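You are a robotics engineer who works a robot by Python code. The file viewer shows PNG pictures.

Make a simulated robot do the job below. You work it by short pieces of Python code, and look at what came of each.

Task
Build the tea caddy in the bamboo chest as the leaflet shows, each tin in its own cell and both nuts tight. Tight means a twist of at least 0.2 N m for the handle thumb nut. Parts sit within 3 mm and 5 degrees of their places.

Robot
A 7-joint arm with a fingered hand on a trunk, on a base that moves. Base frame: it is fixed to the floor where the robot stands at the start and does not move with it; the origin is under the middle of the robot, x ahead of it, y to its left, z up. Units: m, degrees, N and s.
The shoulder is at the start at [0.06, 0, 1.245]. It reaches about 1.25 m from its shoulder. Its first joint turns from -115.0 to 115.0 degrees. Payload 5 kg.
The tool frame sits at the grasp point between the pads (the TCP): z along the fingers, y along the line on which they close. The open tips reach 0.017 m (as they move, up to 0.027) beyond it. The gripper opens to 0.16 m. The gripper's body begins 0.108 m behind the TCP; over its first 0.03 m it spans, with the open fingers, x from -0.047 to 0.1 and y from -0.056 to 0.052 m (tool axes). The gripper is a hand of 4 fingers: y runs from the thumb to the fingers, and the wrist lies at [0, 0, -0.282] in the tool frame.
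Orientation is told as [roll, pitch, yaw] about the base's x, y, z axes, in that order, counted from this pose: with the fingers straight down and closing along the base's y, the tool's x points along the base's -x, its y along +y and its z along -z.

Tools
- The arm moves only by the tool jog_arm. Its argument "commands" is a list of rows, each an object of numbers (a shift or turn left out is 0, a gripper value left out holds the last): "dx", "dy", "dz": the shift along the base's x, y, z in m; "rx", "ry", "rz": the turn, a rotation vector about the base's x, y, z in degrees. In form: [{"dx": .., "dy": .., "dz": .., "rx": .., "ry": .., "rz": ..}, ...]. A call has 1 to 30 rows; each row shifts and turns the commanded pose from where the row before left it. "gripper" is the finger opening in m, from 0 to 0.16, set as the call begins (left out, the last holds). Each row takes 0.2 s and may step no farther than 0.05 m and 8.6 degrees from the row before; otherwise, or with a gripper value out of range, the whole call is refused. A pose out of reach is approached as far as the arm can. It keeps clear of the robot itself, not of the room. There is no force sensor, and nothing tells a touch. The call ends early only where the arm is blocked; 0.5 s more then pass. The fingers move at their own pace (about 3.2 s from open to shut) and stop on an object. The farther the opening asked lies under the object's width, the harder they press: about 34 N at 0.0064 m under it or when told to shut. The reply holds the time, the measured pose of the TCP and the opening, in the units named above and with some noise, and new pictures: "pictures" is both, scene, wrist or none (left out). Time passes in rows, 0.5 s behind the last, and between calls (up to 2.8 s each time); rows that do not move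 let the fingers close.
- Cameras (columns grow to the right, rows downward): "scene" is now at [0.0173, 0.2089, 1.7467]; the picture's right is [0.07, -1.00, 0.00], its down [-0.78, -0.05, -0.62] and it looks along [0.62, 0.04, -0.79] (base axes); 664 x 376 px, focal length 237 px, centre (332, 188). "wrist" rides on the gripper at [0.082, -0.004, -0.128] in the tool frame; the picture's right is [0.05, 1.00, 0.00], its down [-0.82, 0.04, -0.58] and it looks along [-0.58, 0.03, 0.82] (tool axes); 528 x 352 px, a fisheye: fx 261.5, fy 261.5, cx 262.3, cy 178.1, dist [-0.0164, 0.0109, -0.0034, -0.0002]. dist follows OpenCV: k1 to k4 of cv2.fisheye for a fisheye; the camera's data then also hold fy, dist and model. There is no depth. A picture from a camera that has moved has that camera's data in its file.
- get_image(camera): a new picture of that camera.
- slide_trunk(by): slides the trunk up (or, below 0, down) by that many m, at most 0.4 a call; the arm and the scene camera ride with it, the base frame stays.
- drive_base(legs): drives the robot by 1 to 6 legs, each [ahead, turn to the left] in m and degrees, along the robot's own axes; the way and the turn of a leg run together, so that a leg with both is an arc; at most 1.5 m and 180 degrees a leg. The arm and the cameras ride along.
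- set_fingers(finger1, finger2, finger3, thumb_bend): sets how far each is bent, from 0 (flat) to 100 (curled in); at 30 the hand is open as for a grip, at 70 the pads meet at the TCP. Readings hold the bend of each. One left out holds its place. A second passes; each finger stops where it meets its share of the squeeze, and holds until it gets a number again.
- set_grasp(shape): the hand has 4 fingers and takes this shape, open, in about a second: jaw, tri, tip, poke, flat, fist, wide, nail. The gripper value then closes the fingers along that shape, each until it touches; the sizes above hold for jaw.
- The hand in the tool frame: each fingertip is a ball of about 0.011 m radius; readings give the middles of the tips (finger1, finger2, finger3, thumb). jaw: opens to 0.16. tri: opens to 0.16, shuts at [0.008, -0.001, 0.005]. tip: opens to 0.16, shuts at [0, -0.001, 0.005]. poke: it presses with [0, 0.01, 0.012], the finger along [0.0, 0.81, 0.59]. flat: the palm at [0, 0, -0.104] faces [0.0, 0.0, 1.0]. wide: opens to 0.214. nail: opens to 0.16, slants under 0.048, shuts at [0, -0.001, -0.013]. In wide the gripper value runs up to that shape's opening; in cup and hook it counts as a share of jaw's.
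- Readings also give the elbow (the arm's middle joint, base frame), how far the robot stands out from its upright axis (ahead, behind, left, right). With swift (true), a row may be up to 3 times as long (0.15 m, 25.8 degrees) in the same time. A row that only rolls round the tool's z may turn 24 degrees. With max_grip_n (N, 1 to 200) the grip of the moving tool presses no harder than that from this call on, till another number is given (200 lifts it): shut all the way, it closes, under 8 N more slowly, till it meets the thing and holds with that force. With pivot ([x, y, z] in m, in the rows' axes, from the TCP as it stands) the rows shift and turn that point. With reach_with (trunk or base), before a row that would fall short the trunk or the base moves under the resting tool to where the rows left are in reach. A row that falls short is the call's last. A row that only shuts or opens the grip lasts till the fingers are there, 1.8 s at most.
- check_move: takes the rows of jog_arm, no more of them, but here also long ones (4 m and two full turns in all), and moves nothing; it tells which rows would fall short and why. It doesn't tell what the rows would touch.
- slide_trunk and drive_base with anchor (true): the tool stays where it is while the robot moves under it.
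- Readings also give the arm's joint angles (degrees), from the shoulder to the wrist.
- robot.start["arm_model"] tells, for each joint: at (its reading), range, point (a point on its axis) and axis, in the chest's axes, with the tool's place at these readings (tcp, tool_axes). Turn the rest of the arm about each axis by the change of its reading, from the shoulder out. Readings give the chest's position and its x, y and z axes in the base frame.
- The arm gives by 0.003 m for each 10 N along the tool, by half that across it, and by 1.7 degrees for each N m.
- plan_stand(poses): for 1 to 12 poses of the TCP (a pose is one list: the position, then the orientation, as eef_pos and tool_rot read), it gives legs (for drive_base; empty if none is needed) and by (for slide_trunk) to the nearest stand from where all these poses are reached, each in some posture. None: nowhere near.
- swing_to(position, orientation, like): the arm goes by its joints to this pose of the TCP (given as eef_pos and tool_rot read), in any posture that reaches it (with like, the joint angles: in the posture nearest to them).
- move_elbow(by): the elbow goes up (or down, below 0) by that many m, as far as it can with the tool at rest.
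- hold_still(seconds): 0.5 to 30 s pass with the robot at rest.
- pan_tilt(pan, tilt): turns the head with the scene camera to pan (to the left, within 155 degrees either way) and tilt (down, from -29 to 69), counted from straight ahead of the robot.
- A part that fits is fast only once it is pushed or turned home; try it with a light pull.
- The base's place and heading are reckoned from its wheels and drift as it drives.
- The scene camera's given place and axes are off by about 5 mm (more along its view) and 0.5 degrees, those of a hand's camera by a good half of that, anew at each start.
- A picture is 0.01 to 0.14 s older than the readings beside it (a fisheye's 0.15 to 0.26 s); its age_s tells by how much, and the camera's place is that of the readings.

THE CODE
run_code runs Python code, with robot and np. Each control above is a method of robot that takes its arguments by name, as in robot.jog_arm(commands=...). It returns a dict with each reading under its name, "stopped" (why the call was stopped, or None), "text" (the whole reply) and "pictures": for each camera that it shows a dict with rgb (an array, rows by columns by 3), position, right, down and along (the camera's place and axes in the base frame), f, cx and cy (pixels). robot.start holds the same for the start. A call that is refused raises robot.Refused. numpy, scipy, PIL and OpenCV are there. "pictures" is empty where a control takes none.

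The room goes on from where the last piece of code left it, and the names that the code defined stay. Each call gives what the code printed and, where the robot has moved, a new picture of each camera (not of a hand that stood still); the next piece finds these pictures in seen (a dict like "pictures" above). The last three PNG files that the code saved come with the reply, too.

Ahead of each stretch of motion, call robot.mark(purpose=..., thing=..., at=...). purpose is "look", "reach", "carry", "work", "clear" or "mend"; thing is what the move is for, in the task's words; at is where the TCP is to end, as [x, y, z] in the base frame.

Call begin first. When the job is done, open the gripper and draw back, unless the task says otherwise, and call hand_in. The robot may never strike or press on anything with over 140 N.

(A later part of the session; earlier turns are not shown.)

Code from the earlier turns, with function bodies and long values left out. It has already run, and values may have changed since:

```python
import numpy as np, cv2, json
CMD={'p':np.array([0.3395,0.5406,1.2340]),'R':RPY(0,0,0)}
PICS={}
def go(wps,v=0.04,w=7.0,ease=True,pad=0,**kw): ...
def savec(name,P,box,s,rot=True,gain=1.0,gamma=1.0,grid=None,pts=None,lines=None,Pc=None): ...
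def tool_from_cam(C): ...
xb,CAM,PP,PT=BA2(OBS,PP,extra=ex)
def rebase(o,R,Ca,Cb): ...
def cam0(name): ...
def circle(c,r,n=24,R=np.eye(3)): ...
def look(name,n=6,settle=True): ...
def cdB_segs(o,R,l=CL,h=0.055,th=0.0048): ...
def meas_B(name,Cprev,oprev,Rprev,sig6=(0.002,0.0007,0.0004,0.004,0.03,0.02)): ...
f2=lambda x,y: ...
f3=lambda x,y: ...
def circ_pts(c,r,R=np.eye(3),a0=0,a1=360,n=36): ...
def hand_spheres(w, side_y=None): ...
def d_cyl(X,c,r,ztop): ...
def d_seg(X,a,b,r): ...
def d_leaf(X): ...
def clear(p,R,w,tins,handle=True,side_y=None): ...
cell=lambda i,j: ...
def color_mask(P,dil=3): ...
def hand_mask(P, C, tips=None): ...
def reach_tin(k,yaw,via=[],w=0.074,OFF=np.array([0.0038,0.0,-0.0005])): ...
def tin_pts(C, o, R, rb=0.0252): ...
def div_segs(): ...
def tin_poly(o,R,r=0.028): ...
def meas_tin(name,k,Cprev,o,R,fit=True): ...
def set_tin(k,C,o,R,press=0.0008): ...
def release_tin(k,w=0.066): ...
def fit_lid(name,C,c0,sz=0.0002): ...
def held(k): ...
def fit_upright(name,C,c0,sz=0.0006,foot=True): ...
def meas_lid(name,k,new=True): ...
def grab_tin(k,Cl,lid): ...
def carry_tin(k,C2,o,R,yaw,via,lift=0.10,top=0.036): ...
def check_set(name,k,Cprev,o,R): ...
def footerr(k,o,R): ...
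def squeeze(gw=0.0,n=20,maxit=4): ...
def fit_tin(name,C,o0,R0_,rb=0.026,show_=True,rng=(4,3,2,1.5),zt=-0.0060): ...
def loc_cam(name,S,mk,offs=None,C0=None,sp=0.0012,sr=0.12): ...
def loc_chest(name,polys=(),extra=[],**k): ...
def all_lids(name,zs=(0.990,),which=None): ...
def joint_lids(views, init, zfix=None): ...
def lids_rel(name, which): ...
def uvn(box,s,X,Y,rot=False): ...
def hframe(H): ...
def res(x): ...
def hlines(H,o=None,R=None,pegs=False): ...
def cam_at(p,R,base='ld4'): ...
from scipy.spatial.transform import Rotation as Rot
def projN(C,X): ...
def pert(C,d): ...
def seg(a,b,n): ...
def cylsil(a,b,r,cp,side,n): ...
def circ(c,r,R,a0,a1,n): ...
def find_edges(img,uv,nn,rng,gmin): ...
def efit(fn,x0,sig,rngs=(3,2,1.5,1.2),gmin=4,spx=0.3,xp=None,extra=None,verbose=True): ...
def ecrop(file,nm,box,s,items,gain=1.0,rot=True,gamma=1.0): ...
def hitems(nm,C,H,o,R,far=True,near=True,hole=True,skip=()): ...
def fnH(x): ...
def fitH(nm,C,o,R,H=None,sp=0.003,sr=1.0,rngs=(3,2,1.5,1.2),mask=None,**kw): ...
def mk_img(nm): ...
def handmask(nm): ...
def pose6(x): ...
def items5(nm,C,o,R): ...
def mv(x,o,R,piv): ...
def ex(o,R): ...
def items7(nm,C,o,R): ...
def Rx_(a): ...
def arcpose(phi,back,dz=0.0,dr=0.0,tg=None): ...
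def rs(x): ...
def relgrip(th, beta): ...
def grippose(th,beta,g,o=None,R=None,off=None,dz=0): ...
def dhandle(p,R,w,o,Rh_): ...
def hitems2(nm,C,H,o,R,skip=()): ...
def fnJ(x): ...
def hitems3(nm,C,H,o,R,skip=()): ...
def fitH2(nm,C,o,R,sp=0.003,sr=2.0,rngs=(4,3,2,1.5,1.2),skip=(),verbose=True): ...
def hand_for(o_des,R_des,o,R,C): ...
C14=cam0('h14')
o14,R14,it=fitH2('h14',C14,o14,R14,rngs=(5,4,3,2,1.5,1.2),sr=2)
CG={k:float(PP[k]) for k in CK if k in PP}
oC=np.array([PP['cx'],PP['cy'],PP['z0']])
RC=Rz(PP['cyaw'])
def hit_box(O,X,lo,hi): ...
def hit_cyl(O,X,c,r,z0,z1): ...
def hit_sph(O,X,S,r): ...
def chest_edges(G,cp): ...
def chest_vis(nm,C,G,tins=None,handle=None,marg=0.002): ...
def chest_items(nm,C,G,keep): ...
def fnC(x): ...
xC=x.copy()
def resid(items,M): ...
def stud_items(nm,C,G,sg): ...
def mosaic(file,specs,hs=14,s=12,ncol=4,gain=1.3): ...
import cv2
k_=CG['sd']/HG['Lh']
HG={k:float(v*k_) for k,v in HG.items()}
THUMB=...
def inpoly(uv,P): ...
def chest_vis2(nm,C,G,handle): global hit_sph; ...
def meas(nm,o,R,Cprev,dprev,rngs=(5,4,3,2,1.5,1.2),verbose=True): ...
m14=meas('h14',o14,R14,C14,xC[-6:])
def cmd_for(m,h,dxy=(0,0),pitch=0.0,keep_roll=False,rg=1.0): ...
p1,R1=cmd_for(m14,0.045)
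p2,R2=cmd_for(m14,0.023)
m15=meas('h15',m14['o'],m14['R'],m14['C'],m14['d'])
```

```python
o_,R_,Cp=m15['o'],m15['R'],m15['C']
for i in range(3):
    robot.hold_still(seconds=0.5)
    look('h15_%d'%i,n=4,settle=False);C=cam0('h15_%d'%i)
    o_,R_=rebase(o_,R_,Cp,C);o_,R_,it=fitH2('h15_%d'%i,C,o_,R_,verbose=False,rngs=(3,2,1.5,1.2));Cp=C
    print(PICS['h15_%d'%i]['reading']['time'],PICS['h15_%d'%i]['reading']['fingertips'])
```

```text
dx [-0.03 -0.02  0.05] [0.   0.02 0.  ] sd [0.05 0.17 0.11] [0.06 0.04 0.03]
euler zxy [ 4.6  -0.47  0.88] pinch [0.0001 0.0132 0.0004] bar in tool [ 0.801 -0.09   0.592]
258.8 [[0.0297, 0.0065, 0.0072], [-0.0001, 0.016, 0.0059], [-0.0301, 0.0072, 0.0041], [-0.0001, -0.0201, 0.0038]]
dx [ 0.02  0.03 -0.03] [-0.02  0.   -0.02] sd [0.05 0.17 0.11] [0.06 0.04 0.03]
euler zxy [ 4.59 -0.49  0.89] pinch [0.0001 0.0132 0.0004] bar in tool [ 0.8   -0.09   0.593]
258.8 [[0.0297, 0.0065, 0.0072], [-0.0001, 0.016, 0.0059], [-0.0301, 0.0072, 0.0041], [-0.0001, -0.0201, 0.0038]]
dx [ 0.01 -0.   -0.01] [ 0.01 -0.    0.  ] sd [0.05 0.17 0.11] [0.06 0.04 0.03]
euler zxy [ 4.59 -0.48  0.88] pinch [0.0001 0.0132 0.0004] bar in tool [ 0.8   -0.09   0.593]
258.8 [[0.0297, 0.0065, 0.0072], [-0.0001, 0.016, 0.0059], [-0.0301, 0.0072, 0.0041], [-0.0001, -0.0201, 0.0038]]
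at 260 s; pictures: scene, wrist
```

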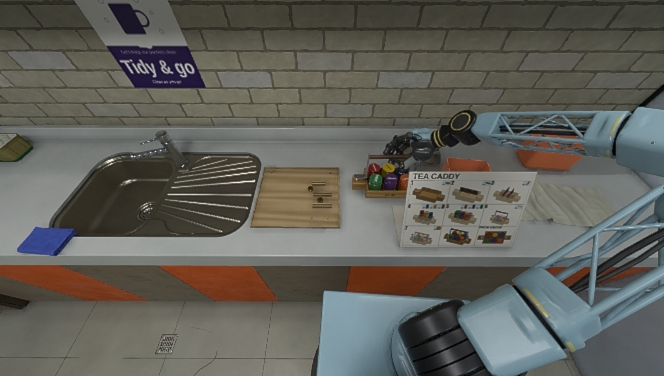

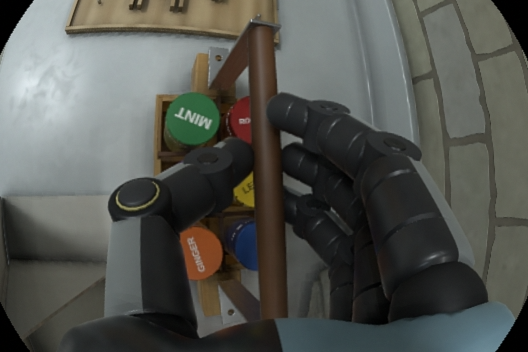

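```python
LIDS={'green':(-0.0315,0.0632),'red':(0.0315,0.0632),'orange':(-0.0315,-0.0632),'blue':(0.0315,-0.0632)}
LZ=0.9903-oC[2]
def lid_items(nm,C,L,keep=None):
    cp=RC.T@(C['position']-oC);it=[]
    for k,(x,y,r) in L.items():
        a0=np.degrees(np.arctan2(y-(0 if True else cp[1]),x+0.06))
        X,T=circ((x,y,LZ),r,np.eye(3),a0-95,a0+95,30);X=oC+X@RC.T;T=T@RC.T
        if keep is not None:
            if keep[k].sum()<2: continue
            X,T=X[keep[k]],T[keep[k]]
        it.append((nm,C,X,T,k))
    return it
def lid_keep(nm,C,L):
    out={}
    for _,_,X,T,k in lid_items(nm,C,L):
        uv=projN(C,X);out[k]=~inpoly(uv,THUMB)&(uv[:,0]<248)
    return out
_ce=chest_edges
def chest_edges(G,cp):
    E=_ce(G,cp);a,bl,bw,bz=G['a'],G['bl'],G['bw'],G['bz']
    for sg,k in((1,'L'),(-1,'R')):
        del E[k+'b-']
        E[k+'s-']=seg((-bw,sg*(a+0.025),0.0),(-bw,sg*(bl-0.002),0.0),8)
        E[k+'v-']=seg((-bw,sg*bl,0.004),(-bw,sg*bl,bz-0.004),10)
    return E
L0={k:(x,y,0.026) for k,(x,y) in LIDS.items()}
C=cam0('h14');Cg=pert(C,m14['d']);kp=chest_vis2('h14',Cg,CG,(m14['oc'],m14['Rc']));lk=lid_keep('h14',Cg,L0)
def f14(x):
    Cc=pert(C,x[:6]);L={k:(x[6+2*i],x[7+2*i],x[14]) for i,k in enumerate(LIDS)}
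    return chest_items('h14',Cc,CG,kp)+lid_items('h14',Cc,L,lk)
x,sd,M=efit(f14,np.r_[m14['d'],np.ravel(list(LIDS.values())),0.026],[0.0015]*3+[0.15]*3+[0.002]*8+[0.0005],rngs=(2.5,2,1.5,1.2))
print(np.round(x[:6]*[1e3,1e3,1e3,1,1,1],2),np.round(x[6:],4))
LM={k:(x[6+2*i],x[7+2*i],x[14]) for i,k in enumerate(LIDS)};d14=x[:6]
ecrop('c.png','h14',(145,35,265,315),4,f14(x),gain=1.3)
def meas(nm,o,R,Cprev,dprev,rngs=(5,4,3,2,1.5,1.2),verbose=True):
    C=cam0(nm);o,R=rebase(o,R,Cprev,C)
    o,R,it=fitH2(nm,C,o,R,rngs=rngs,verbose=verbose,skip=('nu-',))
    Cg=pert(C,dprev);lk=lid_keep(nm,Cg,LM)
    x,sd,M=efit(lambda x:lid_items(nm,pert(C,x),LM,lk),dprev,[0.0015]*3+[0.15]*3,rngs=(4,3,2),verbose=False)
    Cg=pert(C,x);kp=chest_vis2(nm,Cg,CG,rebase(o,R,C,Cg))
    f=lambda x:chest_items(nm,pert(C,x),CG,kp)+lid_items(nm,pert(C,x),LM,lk)
    x,sd,M=efit(f,x,[0.0015]*3+[0.15]*3,rngs=(1.5,1.2,1.2),verbose=verbose,xp=dprev)
    Cc=pert(C,x);o2,R2=rebase(o,R,C,Cc)
    print('cam corr',np.round(x*[1e3,1e3,1e3,1,1,1],2))
    offs=[RC.T@(o2+R2@np.array([0,sg*HG['Lh'],0])-oC)-np.array([0,sg*CG['sd'],CG['bz']]) for sg in(1,-1)]
    print('near',np.round(offs[0]*1000,2),'far',np.round(offs[1]*1000,2),'roll',round(Rot.from_matrix(RC.T@R2).as_euler('ZXY',degrees=True)[2],2))
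    return dict(nm=nm,C=C,Cc=Cc,o=o,R=R,oc=o2,Rc=R2,d=x,offs=offs,items=it+f(x))
m15=meas('h15',m14['o'],m14['R'],m14['C'],d14)
ecrop('a.png','h15',(165,25,265,115),10,m15['items']+stud_items('h15',m15['Cc'],CG,1),gain=1.3)
ecrop('b.png','h15',(180,245,270,335),10,m15['items']+stud_items('h15',m15['Cc'],CG,-1),gain=1.3)
```

```text
h14/Lb+ 3/3 0.39~0.13 | h14/Li+ 2/2 0.14~0.06 | h14/Lo- 5/5 -0.14~0.23 | h14/Lbe 9/9 0.04~0.14 | h14/Rb+ 9/9 -0.43~0.25 | h14/Rbe 5/5 -0.28~0.17 | h14/o- 17/17 -0.21~0.19 | h14/i- 14/14 -0.02~0.13 | h14/Ls- 8/8 0.21~0.28 | h14/Lv- 10/10 0.01~0.10 | h14/Rs- 8/8 0.21~0.19 | h14/Rv- 10/10 -0.11~0.47 | h14/green 30/30 0.00~0.23 | h14/red 10/10 -0.01~0.07 | h14/orange 21/21 -0.03~0.17 | h14/blue 6/6 -0.02~0.21
[ 0.64 -2.86  0.77  0.09 -0.13 -0.09] [-0.0309  0.062   0.0311  0.0628 -0.0319 -0.0652  0.0321 -0.0642  0.0257]
h15/nf- 12/12 0.03~0.30 | h15/nfe 8/8 0.20~0.11 | h15/nhole 16/16 0.09~0.34 | h15/nub 7/8 0.09~0.14 | h15/nu+ 9/10 0.10~0.54 | h15/ff- 12/12 0.29~0.28 | h15/fhole 16/16 0.02~0.21 | h15/fub 8/8 -0.18~0.15 | h15/fu+ 10/10 -0.32~0.56 | h15/fu- 12/12 0.13~0.20 | h15/b1 25/25 0.13~0.15 | h15/b2 33/34 -0.12~0.47 | h15/nt 8/8 0.08~0.07
dx [ 0.23 -0.28  0.39] [-0.2   0.89  1.26] sd [0.05 0.17 0.11] [0.06 0.04 0.03]
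euler zxy [ 4.64 -0.47  0.88] pinch [0.0001 0.0132 0.0004] bar in tool [ 0.801 -0.09   0.592]
h15/Lb+ 4/4 -0.68~0.01 | h15/Lo- 4/4 -0.04~0.24 | h15/Lbe 3/3 0.05~0.17 | h15/Rb+ 3/3 0.30~0.09 | h15/o- 17/17 -0.19~0.14 | h15/i- 13/13 0.08~0.08 | h15/Ls- 8/8 0.48~0.50 | h15/Lv- 10/10 0.05~0.10 | h15/Rs- 8/8 -0.03~0.35 | h15/Rv- 8/8 -0.08~0.43 | h15/green 30/30 0.01~0.24 | h15/red 4/4 -0.02~0.17 | h15/orange 20/20 0.11~0.18 | h15/blue 2/2 -0.22~0.04
cam corr [ 0.55 -2.6   1.02  0.08  0.01 -0.13]
near [-3.34 -1.28 22.92] far [ 1.52 -1.23 24.78] roll 0.89
at 260 s; pictures: c.png, a.png, b.png
```

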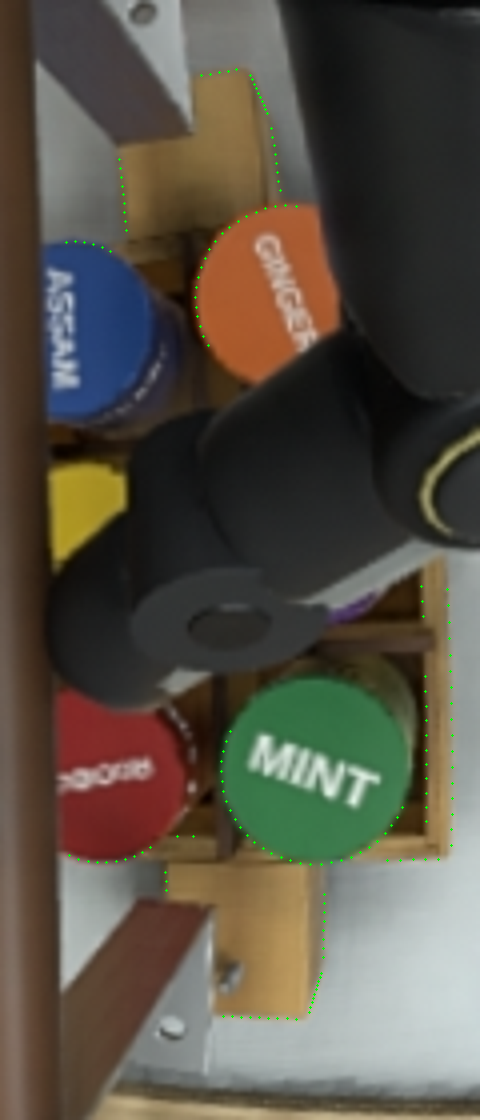

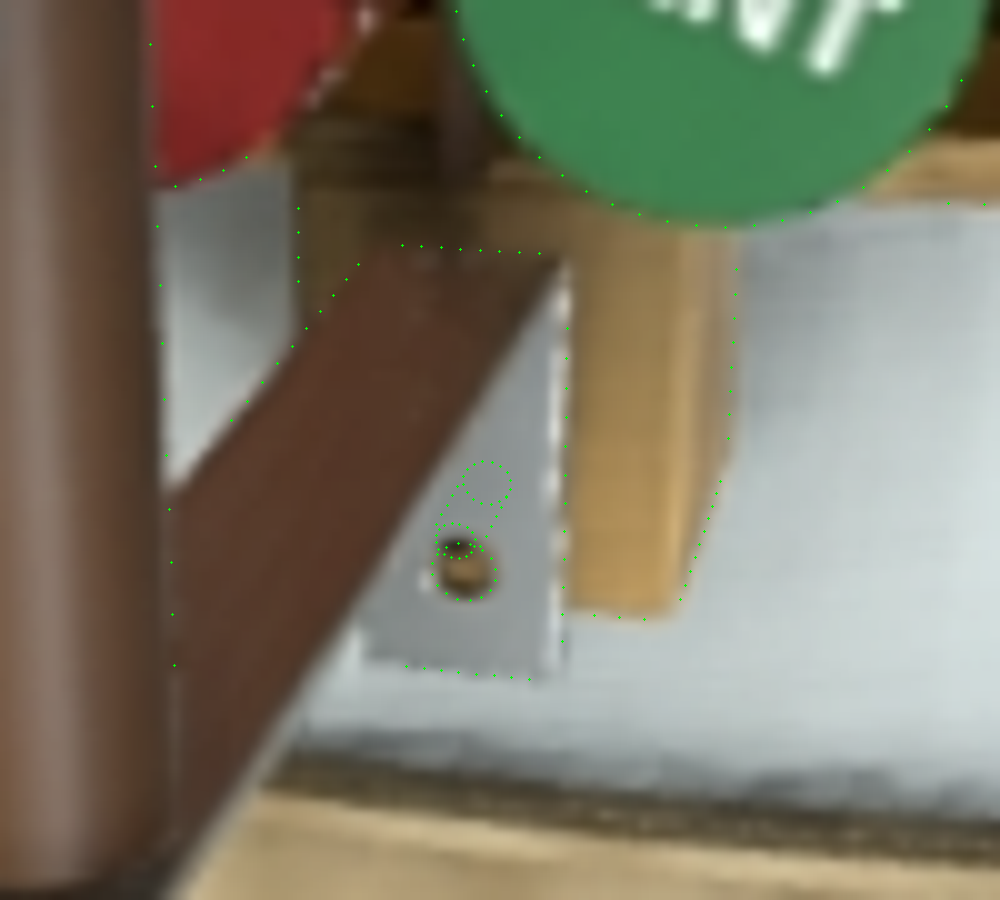

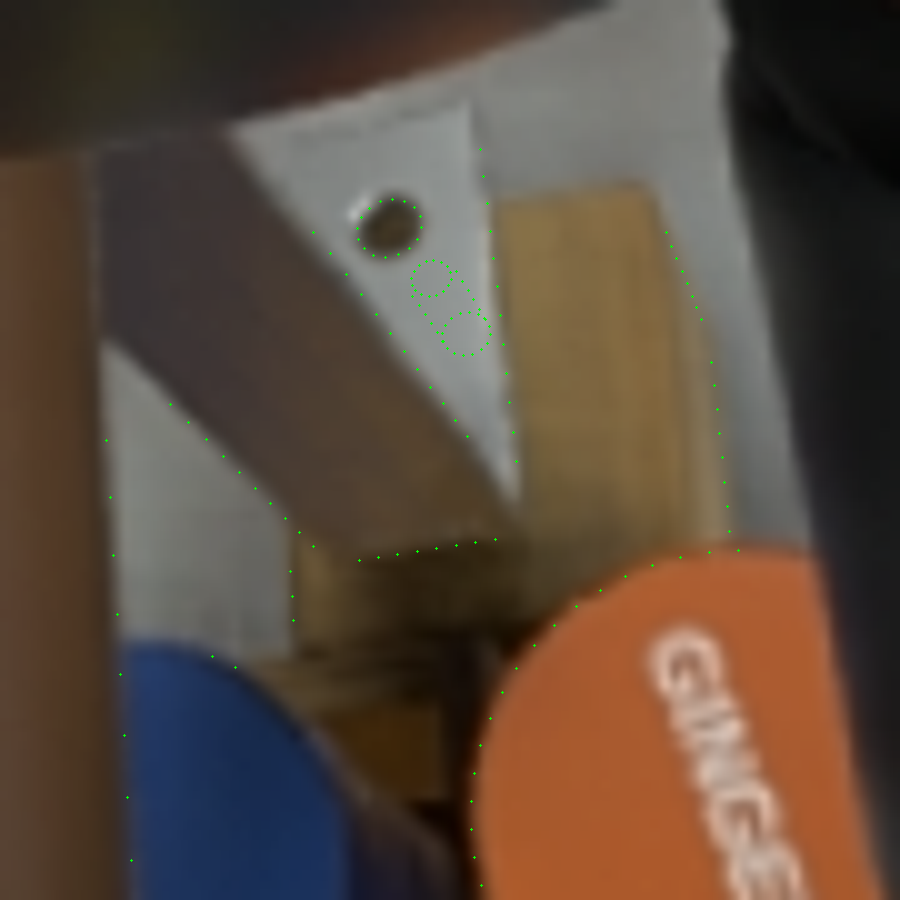

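```python
p1,R1=cmd_for(m15,0.0195,keep_roll=True)
print(p1-CMD['p'])
r=go([(p1,R1)],v=0.002,w=0.4)
look('h16')
m16=meas('h16',m15['o'],m15['R'],m15['C'],m15['d'],verbose=False)
print(PICS['h16']['reading']['fingertips'])
def ends(m):
    nm=m['nm']
    ecrop('a.png',nm,(185,30,255,90),12,stud_items(nm,m['Cc'],CG,1)+[i for i in m['items'] if 'hole' not in i[4]],gain=1.3)
    ecrop('b.png',nm,(190,275,260,335),12,stud_items(nm,m['Cc'],CG,-1)+[i for i in m['items'] if 'hole' not in i[4]],gain=1.6)
ends(m16)
```

```text
[ 0.0011  0.0005 -0.0043]
t 261.3 pos [0.7009, 0.0112, 1.087] rot [26.0, 35.8, -75.6] w 0.0094 | err mm [ 0.8  2.3 -0.3] | q [66.1, 55.5, 68.7, 116.1, -17.3, 27.0, -6.4] | stopped None
dx [ 0.03  0.01 -0.04] [-0.06  0.03  0.03] sd [0.05 0.17 0.11] [0.06 0.04 0.03]
euler zxy [4.28 0.04 0.95] pinch [0.0001 0.0132 0.0004] bar in tool [ 0.8   -0.091  0.593]
cam corr [-0.69 -1.46  0.84  0.11 -0.03 -0.25]
near [-1.27  0.28 19.62] far [ 1.31  0.29 18.89] roll 0.91
[[0.0297, 0.0065, 0.0072], [-0.0001, 0.016, 0.0059], [-0.0301, 0.0072, 0.0041], [0.0003, -0.0189, 0.0036]]
at 262 s; pictures: scene, wrist, a.png, b.png
```

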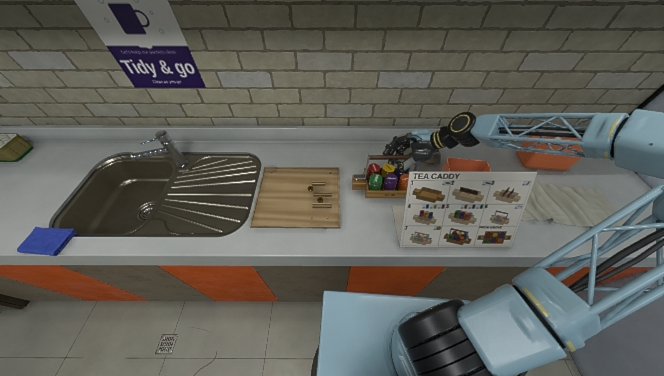

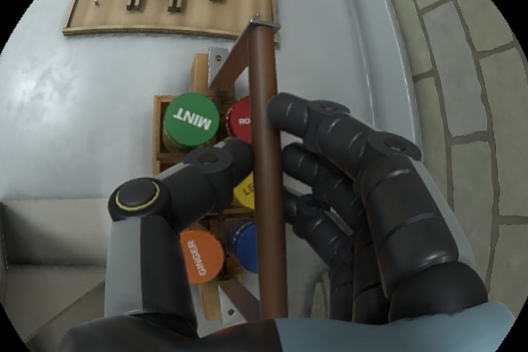

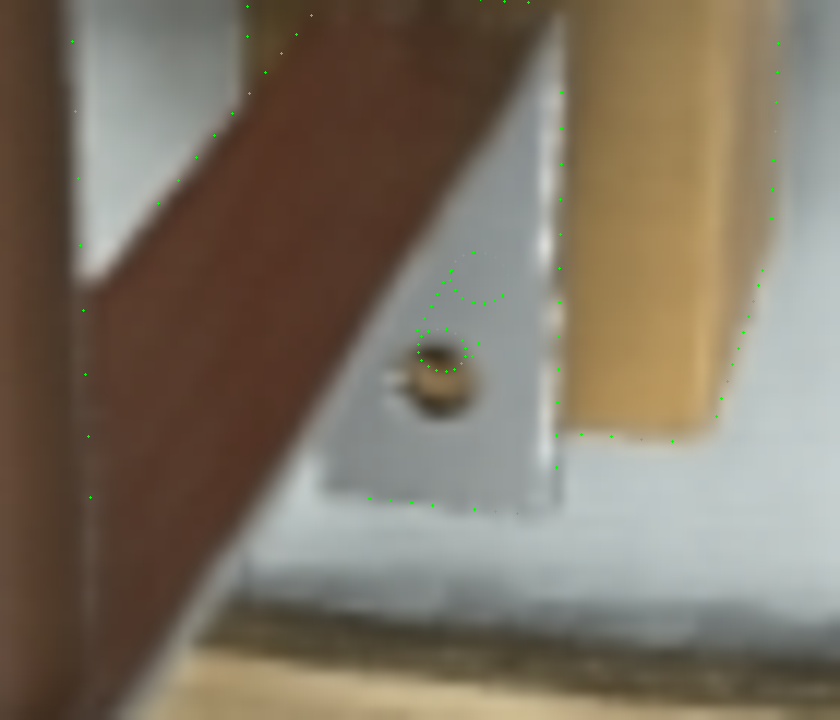

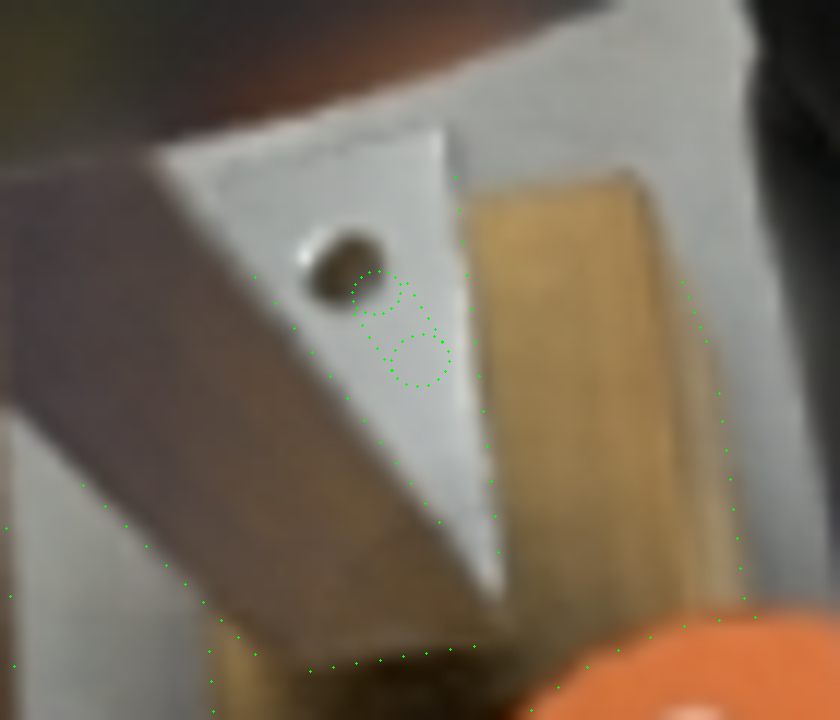

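```python
p1,R1=cmd_for(m16,0.0178,keep_roll=True)
r=go([(p1,R1)],v=0.001,w=0.25)
look('h17')
m17=meas('h17',m16['o'],m16['R'],m16['C'],m16['d'],verbose=False)
ends(m17)
```

```text
t 262.9 pos [0.7005, 0.0097, 1.0868] rot [25.9, 35.6, -76.4] w 0.0094 | err mm [0.3 0.7 0.9] | q [66.0, 55.0, 68.3, 116.4, -17.1, 26.1, -5.8] | stopped None
dx [ 0.07  0.13 -0.17] [-0.05  0.04  0.  ] sd [0.05 0.17 0.12] [0.06 0.04 0.03]
euler zxy [ 3.34 -0.16  1.01] pinch [0.     0.0131 0.0006] bar in tool [ 0.8   -0.092  0.593]
cam corr [-0.22 -1.56  0.8   0.05 -0.04 -0.14]
near [ 0.84 -0.01 17.77] far [-0.62 -0.01 18.32] roll 0.96
at 263 s; pictures: scene, wrist, a.png, b.png
```

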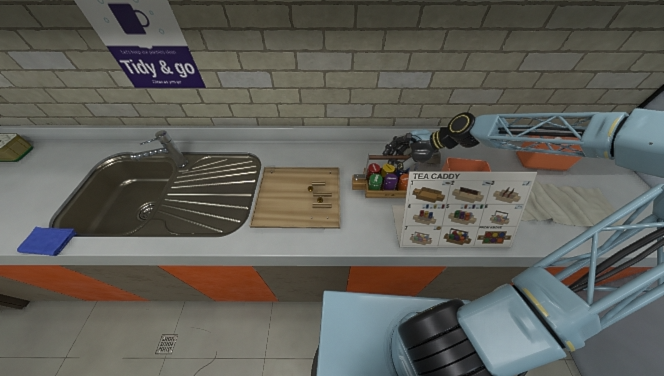

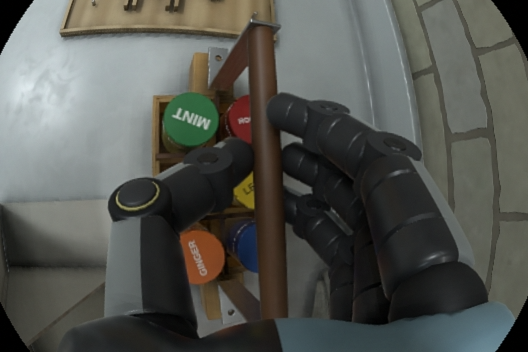

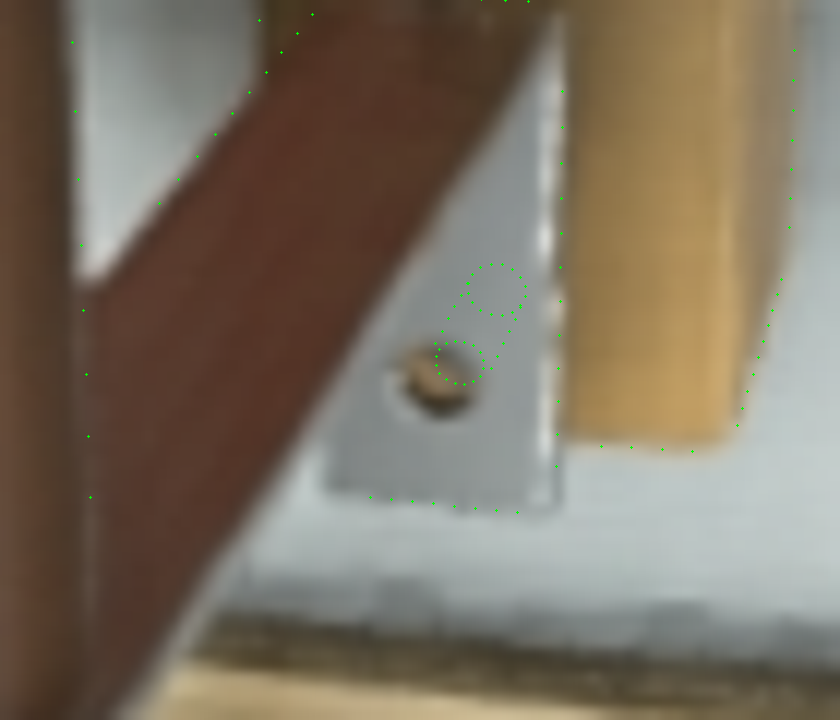

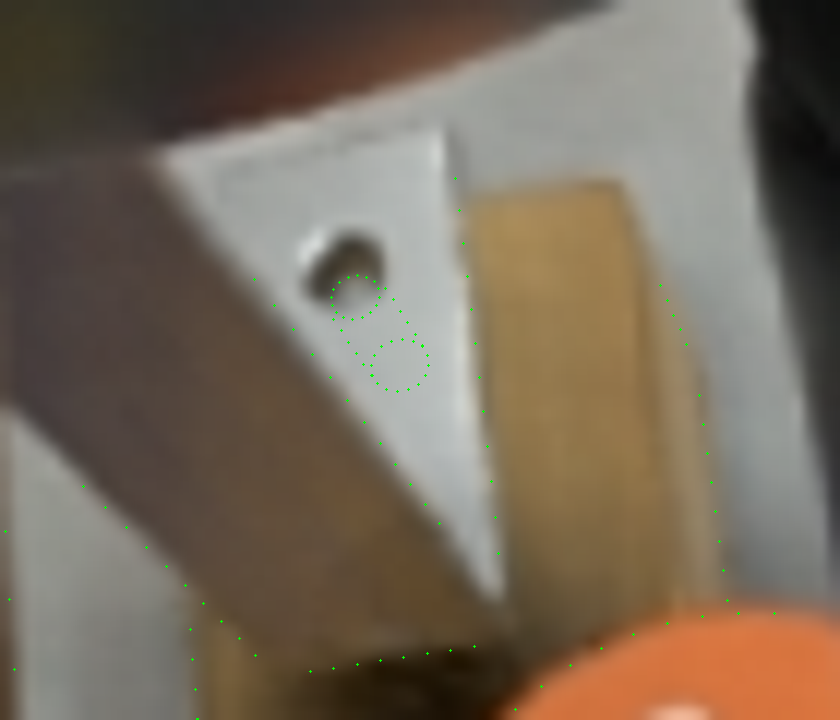

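```python
p1,R1=cmd_for(m17,0.0135,keep_roll=True,rg=0.6)
p2=p1+[0,0,-0.004]
r=go([(p1,R1),(p2,R1)],v=0.0015,w=0.25)
look('h18')
m18=meas('h18',m17['o'],m17['R'],m17['C'],m17['d'],verbose=False)
ends(m18)
```

```text
t 264.9 pos [0.701, 0.0098, 1.0785] rot [25.9, 35.6, -76.4] w 0.0094 | err mm [0.9 1.  1.2] | q [65.6, 55.5, 67.6, 116.5, -17.5, 25.5, -6.1] | stopped None
dx [-0.08 -0.17  0.14] [ 0.05 -0.11  0.09] sd [0.05 0.17 0.12] [0.06 0.04 0.03]
euler zxy [ 3.49 -0.11  0.96] pinch [0.0001 0.0132 0.0004] bar in tool [ 0.8   -0.093  0.592]
cam corr [ 1.11 -2.53 -0.45  0.04  0.02 -0.21]
near [ 0.44 -0.09  9.51] far [-0.62 -0.08  9.84] roll 0.98
at 265 s; pictures: scene, wrist, a.png, b.png
```

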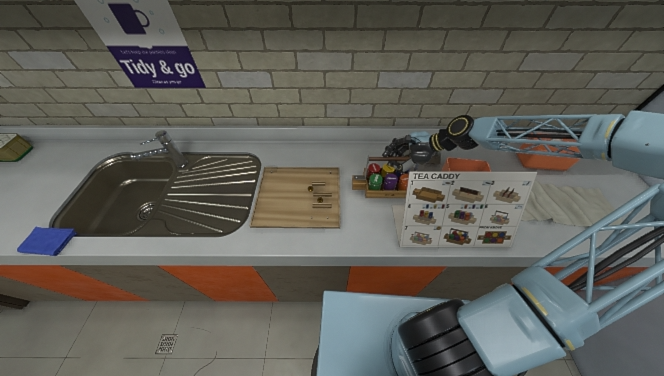

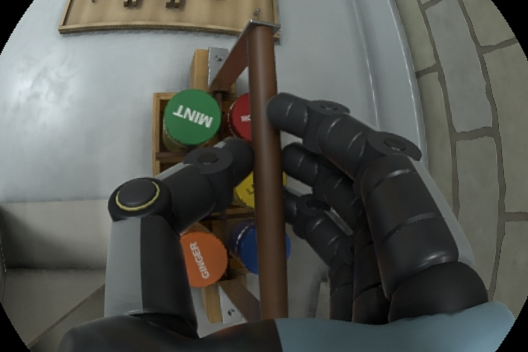

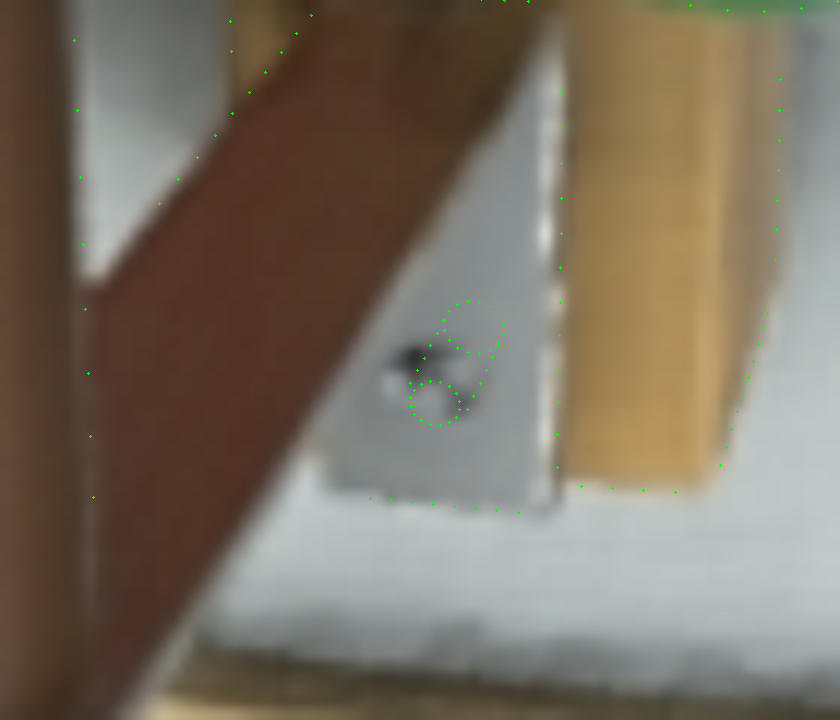

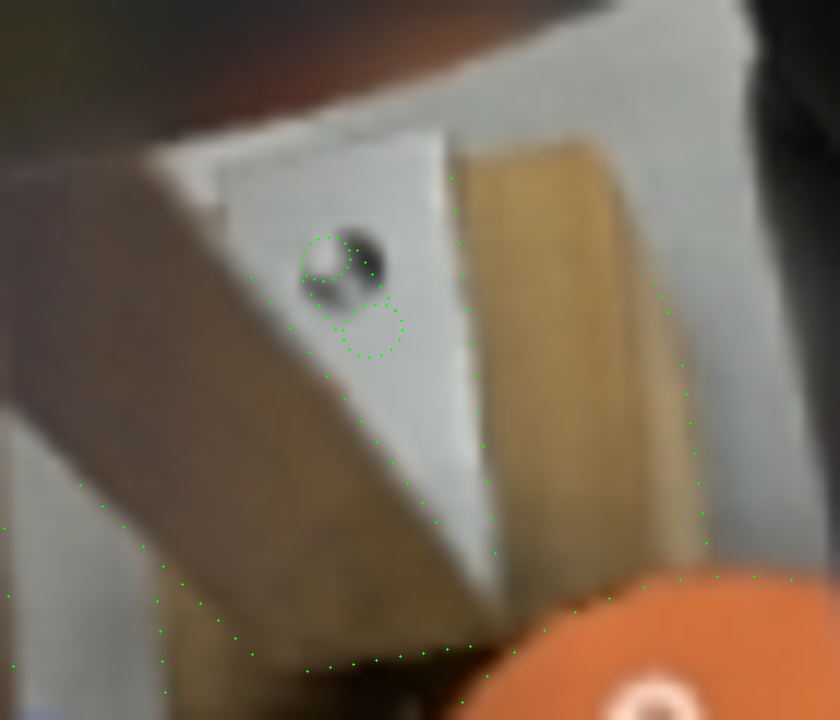

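```python
p1,R1=cmd_for(m18,-0.0008,keep_roll=False,rg=0.8)
print(p1-CMD['p'])
r=go([(p1,R1)],v=0.002,w=0.25)
look('h19')
m19=meas('h19',m18['o'],m18['R'],m18['C'],m18['d'],verbose=False)
ends(m19)
```

```text
[-0.0016 -0.0001 -0.0104]
t 267.0 pos [0.7003, 0.0114, 1.0689] rot [26.7, 35.8, -75.5] w 0.0095 | err mm [1.8 2.7 2. ] | q [65.6, 56.5, 67.1, 116.9, -18.0, 24.6, -7.0] | stopped None
dx [-0.11 -0.4   0.75] [ 0.22 -0.18  0.01] sd [0.06 0.18 0.12] [0.06 0.04 0.03]
euler zxy [3.95 0.34 0.08] pinch [ 0.0003  0.0136 -0.0003] bar in tool [ 0.803 -0.092  0.589]
cam corr [ 1.21 -1.38  0.61  0.01  0.18 -0.2 ]
near [-0.99  0.38  2.46] far [0.2  0.39 0.67] roll 0.26
at 268 s; pictures: scene, wrist, a.png, b.png
```

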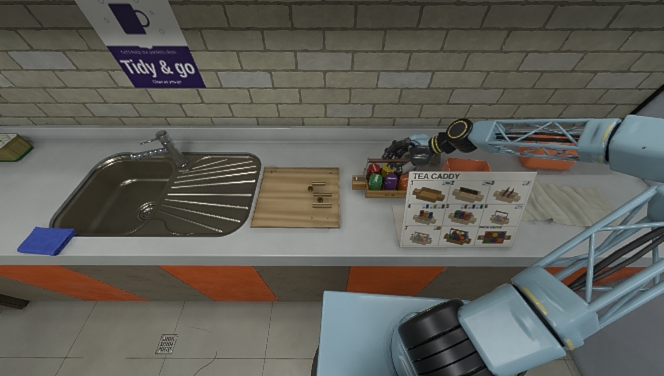

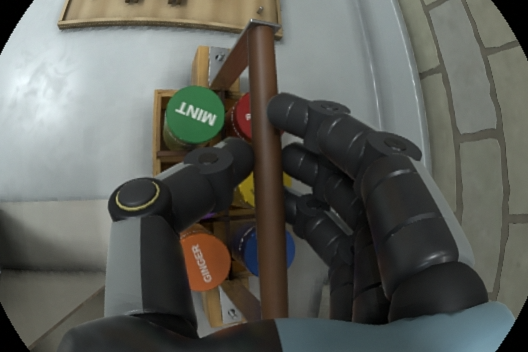

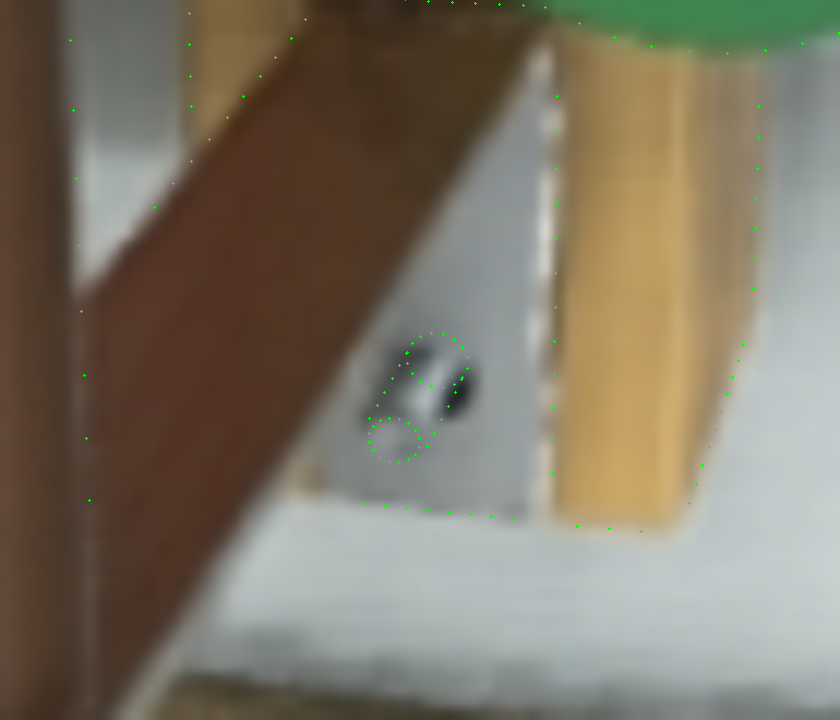

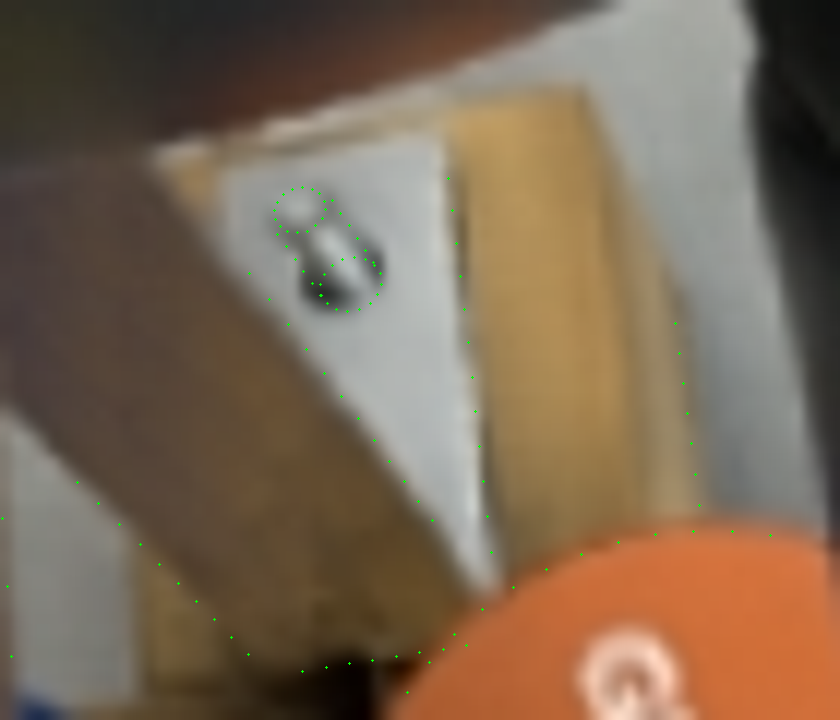

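```python
robot.mark(purpose='clear',thing='handle',at=(CMD['p']+[-0.01,0,0.06]).tolist())
r=go([(CMD['p']+[0,0,0.0],None)],v=0.002,ease=False,pad=4,gripper=0.044)
look('h20')
THUMB_=THUMB.copy()
THUMB=np.array([(232,138),(210,133),(165,143),(145,168),(100,178),(86,210),(88,330),(202,330),(176,242),(195,218),(220,202),(234,167)],np.float32)
m20=meas('h20',m19['o'],m19['R'],m19['C'],m19['d'],verbose=False)
ends(m20)
mosaic('c.png',[(n,cam0(n),np.array([*PT[k][:2],0.912]),[]) for k in('nut1','nut2') for n in('h9','h6','ld4','A2')],hs=20,s=8,gain=1.3)
```

```text
t 269.9 pos [0.6983, 0.0094, 1.0666] rot [26.6, 35.5, -75.6] w 0.0442 | err mm [-0.2  0.7 -0.3] | q [65.5, 56.4, 66.9, 116.9, -18.1, 24.5, -7.0] | stopped None
dx [0.13 0.17 1.91] [ 0.16 -0.06 -0.02] sd [0.05 0.17 0.11] [0.06 0.04 0.03]
euler zxy [3.96 0.27 0.09] pinch [ 0.0001  0.0134 -0.0022] bar in tool [ 0.804 -0.09   0.588]
cam corr [ 2.   -2.49  0.29 -0.04  0.38 -0.29]
near [-0.86  0.32  1.93] far [-0.05  0.33  0.68] roll 0.47
at 270 s; pictures: scene, wrist, a.png, b.png, c.png
```

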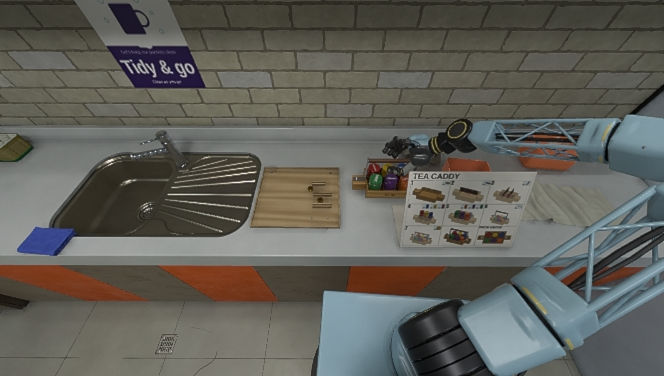

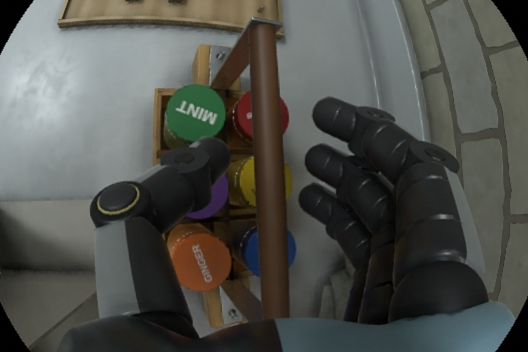

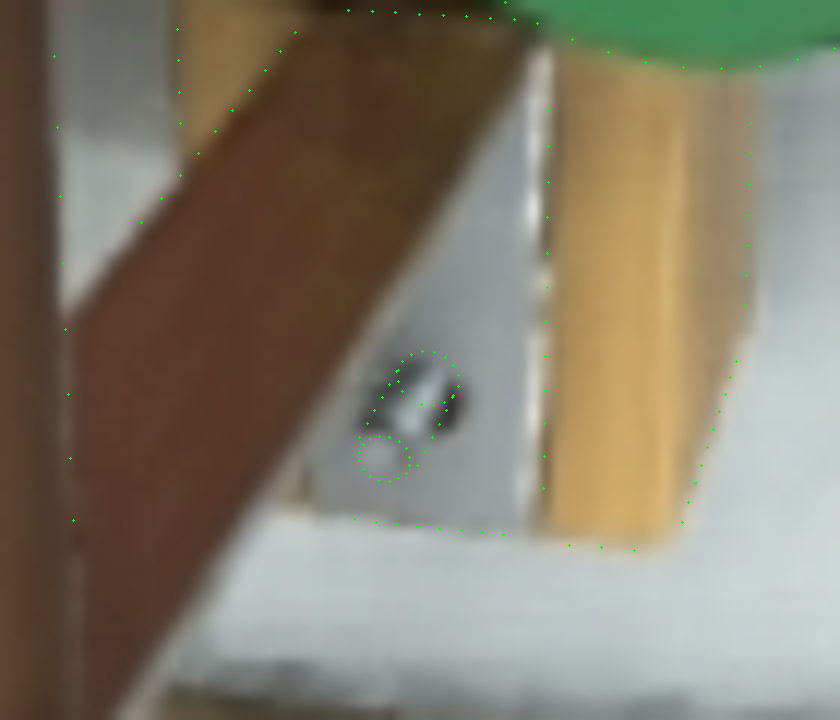

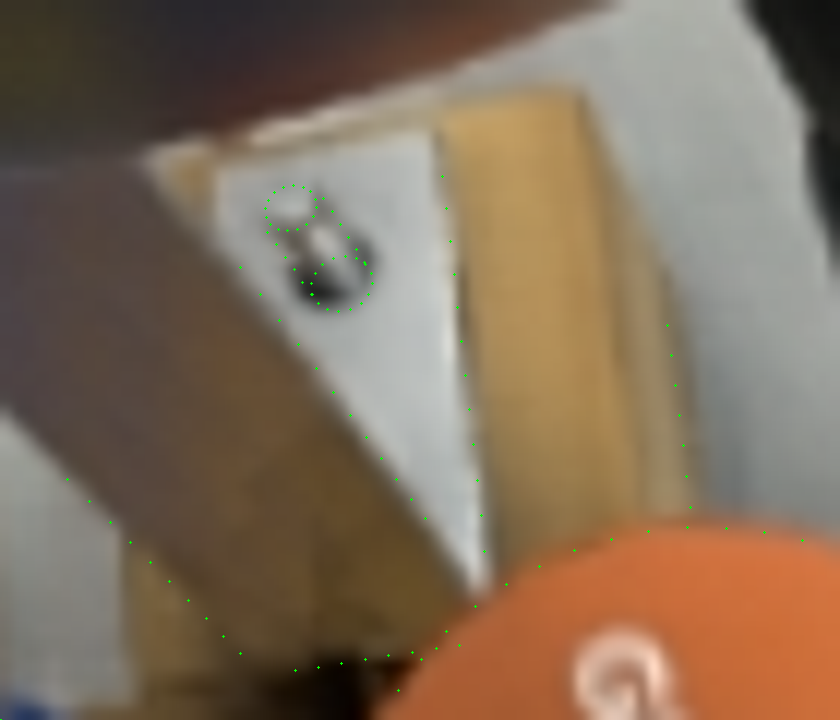

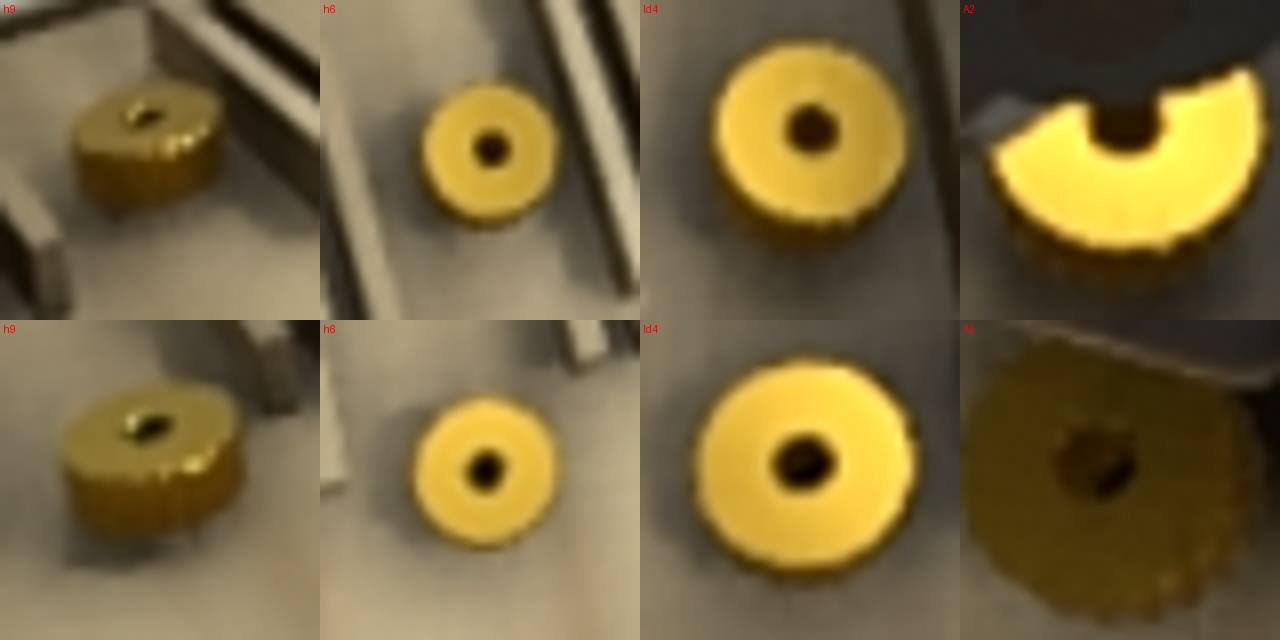

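```python
savec('a.png',PICS['leaf1'],(100,20,430,330),4,gain=1.1)
savec('b.png',PICS['leaf2'],(100,20,430,330),4,gain=1.1)
NV=['h6','h9','ld4','ld1','h8']
def nut_items(nm,C,c,r,h,rh,z0=0.9056):
    cp=C['position'];c=np.array([c[0],c[1],z0]);a0=np.degrees(np.arctan2(*(cp-c)[[1,0]]))
    it=[circ(c+[0,0,h],r,np.eye(3),a0+100,a0+260,18),circ(c+[0,0,h],r-0.0003,np.eye(3),a0-80,a0+80,12),circ(c+[0,0,h],rh,np.eye(3),0,360,12)]
    labs=['far','near','hole']
    if np.hypot(*(cp-c)[:2])>0.08: it.append(circ(c,r,np.eye(3),a0-60,a0+60,12));labs.append('bot')
    return [(nm,C,X,T,l) for (X,T),l in zip(it,labs)]
CN={n:cam0(n) for n in NV}
def fN(x):
    it=[]
    for i,n in enumerate(NV):
        C=pert(CN[n],x[7+6*i:13+6*i])
        it+=nut_items(n,C,x[0:2],*x[4:7])+nut_items(n,C,x[2:4],*x[4:7])
    return it
x0=np.r_[PT['nut1'][:2],PT['nut2'][:2],0.012,0.011,0.0032,np.zeros(6*len(NV))]
x,sd,M=efit(fN,x0,[0.003]*4+[0.001,0.002,0.0005]+([0.0015]*3+[0.15]*3)*len(NV),rngs=(4,3,2,1.5,1.2),verbose=False)
print(np.round(x[:7],4),np.round(sd[:7],4));xN=x
it=fN(x)
mosaic('c.png',[(n,pert(CN[n],x[7+6*i:13+6*i]),np.array([*x[2*k:2*k+2],0.912]),it) for k in(0,1) for i,n in enumerate(NV)],hs=16,s=8,gain=1.3,ncol=5)
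```

```text
[0.5959 0.2874 0.6549 0.3364 0.0124 0.0096 0.0032] [0.0008 0.0008 0.0007 0.0008 0.     0.0001 0.    ]
at 270 s; pictures: a.png, b.png, c.png
```

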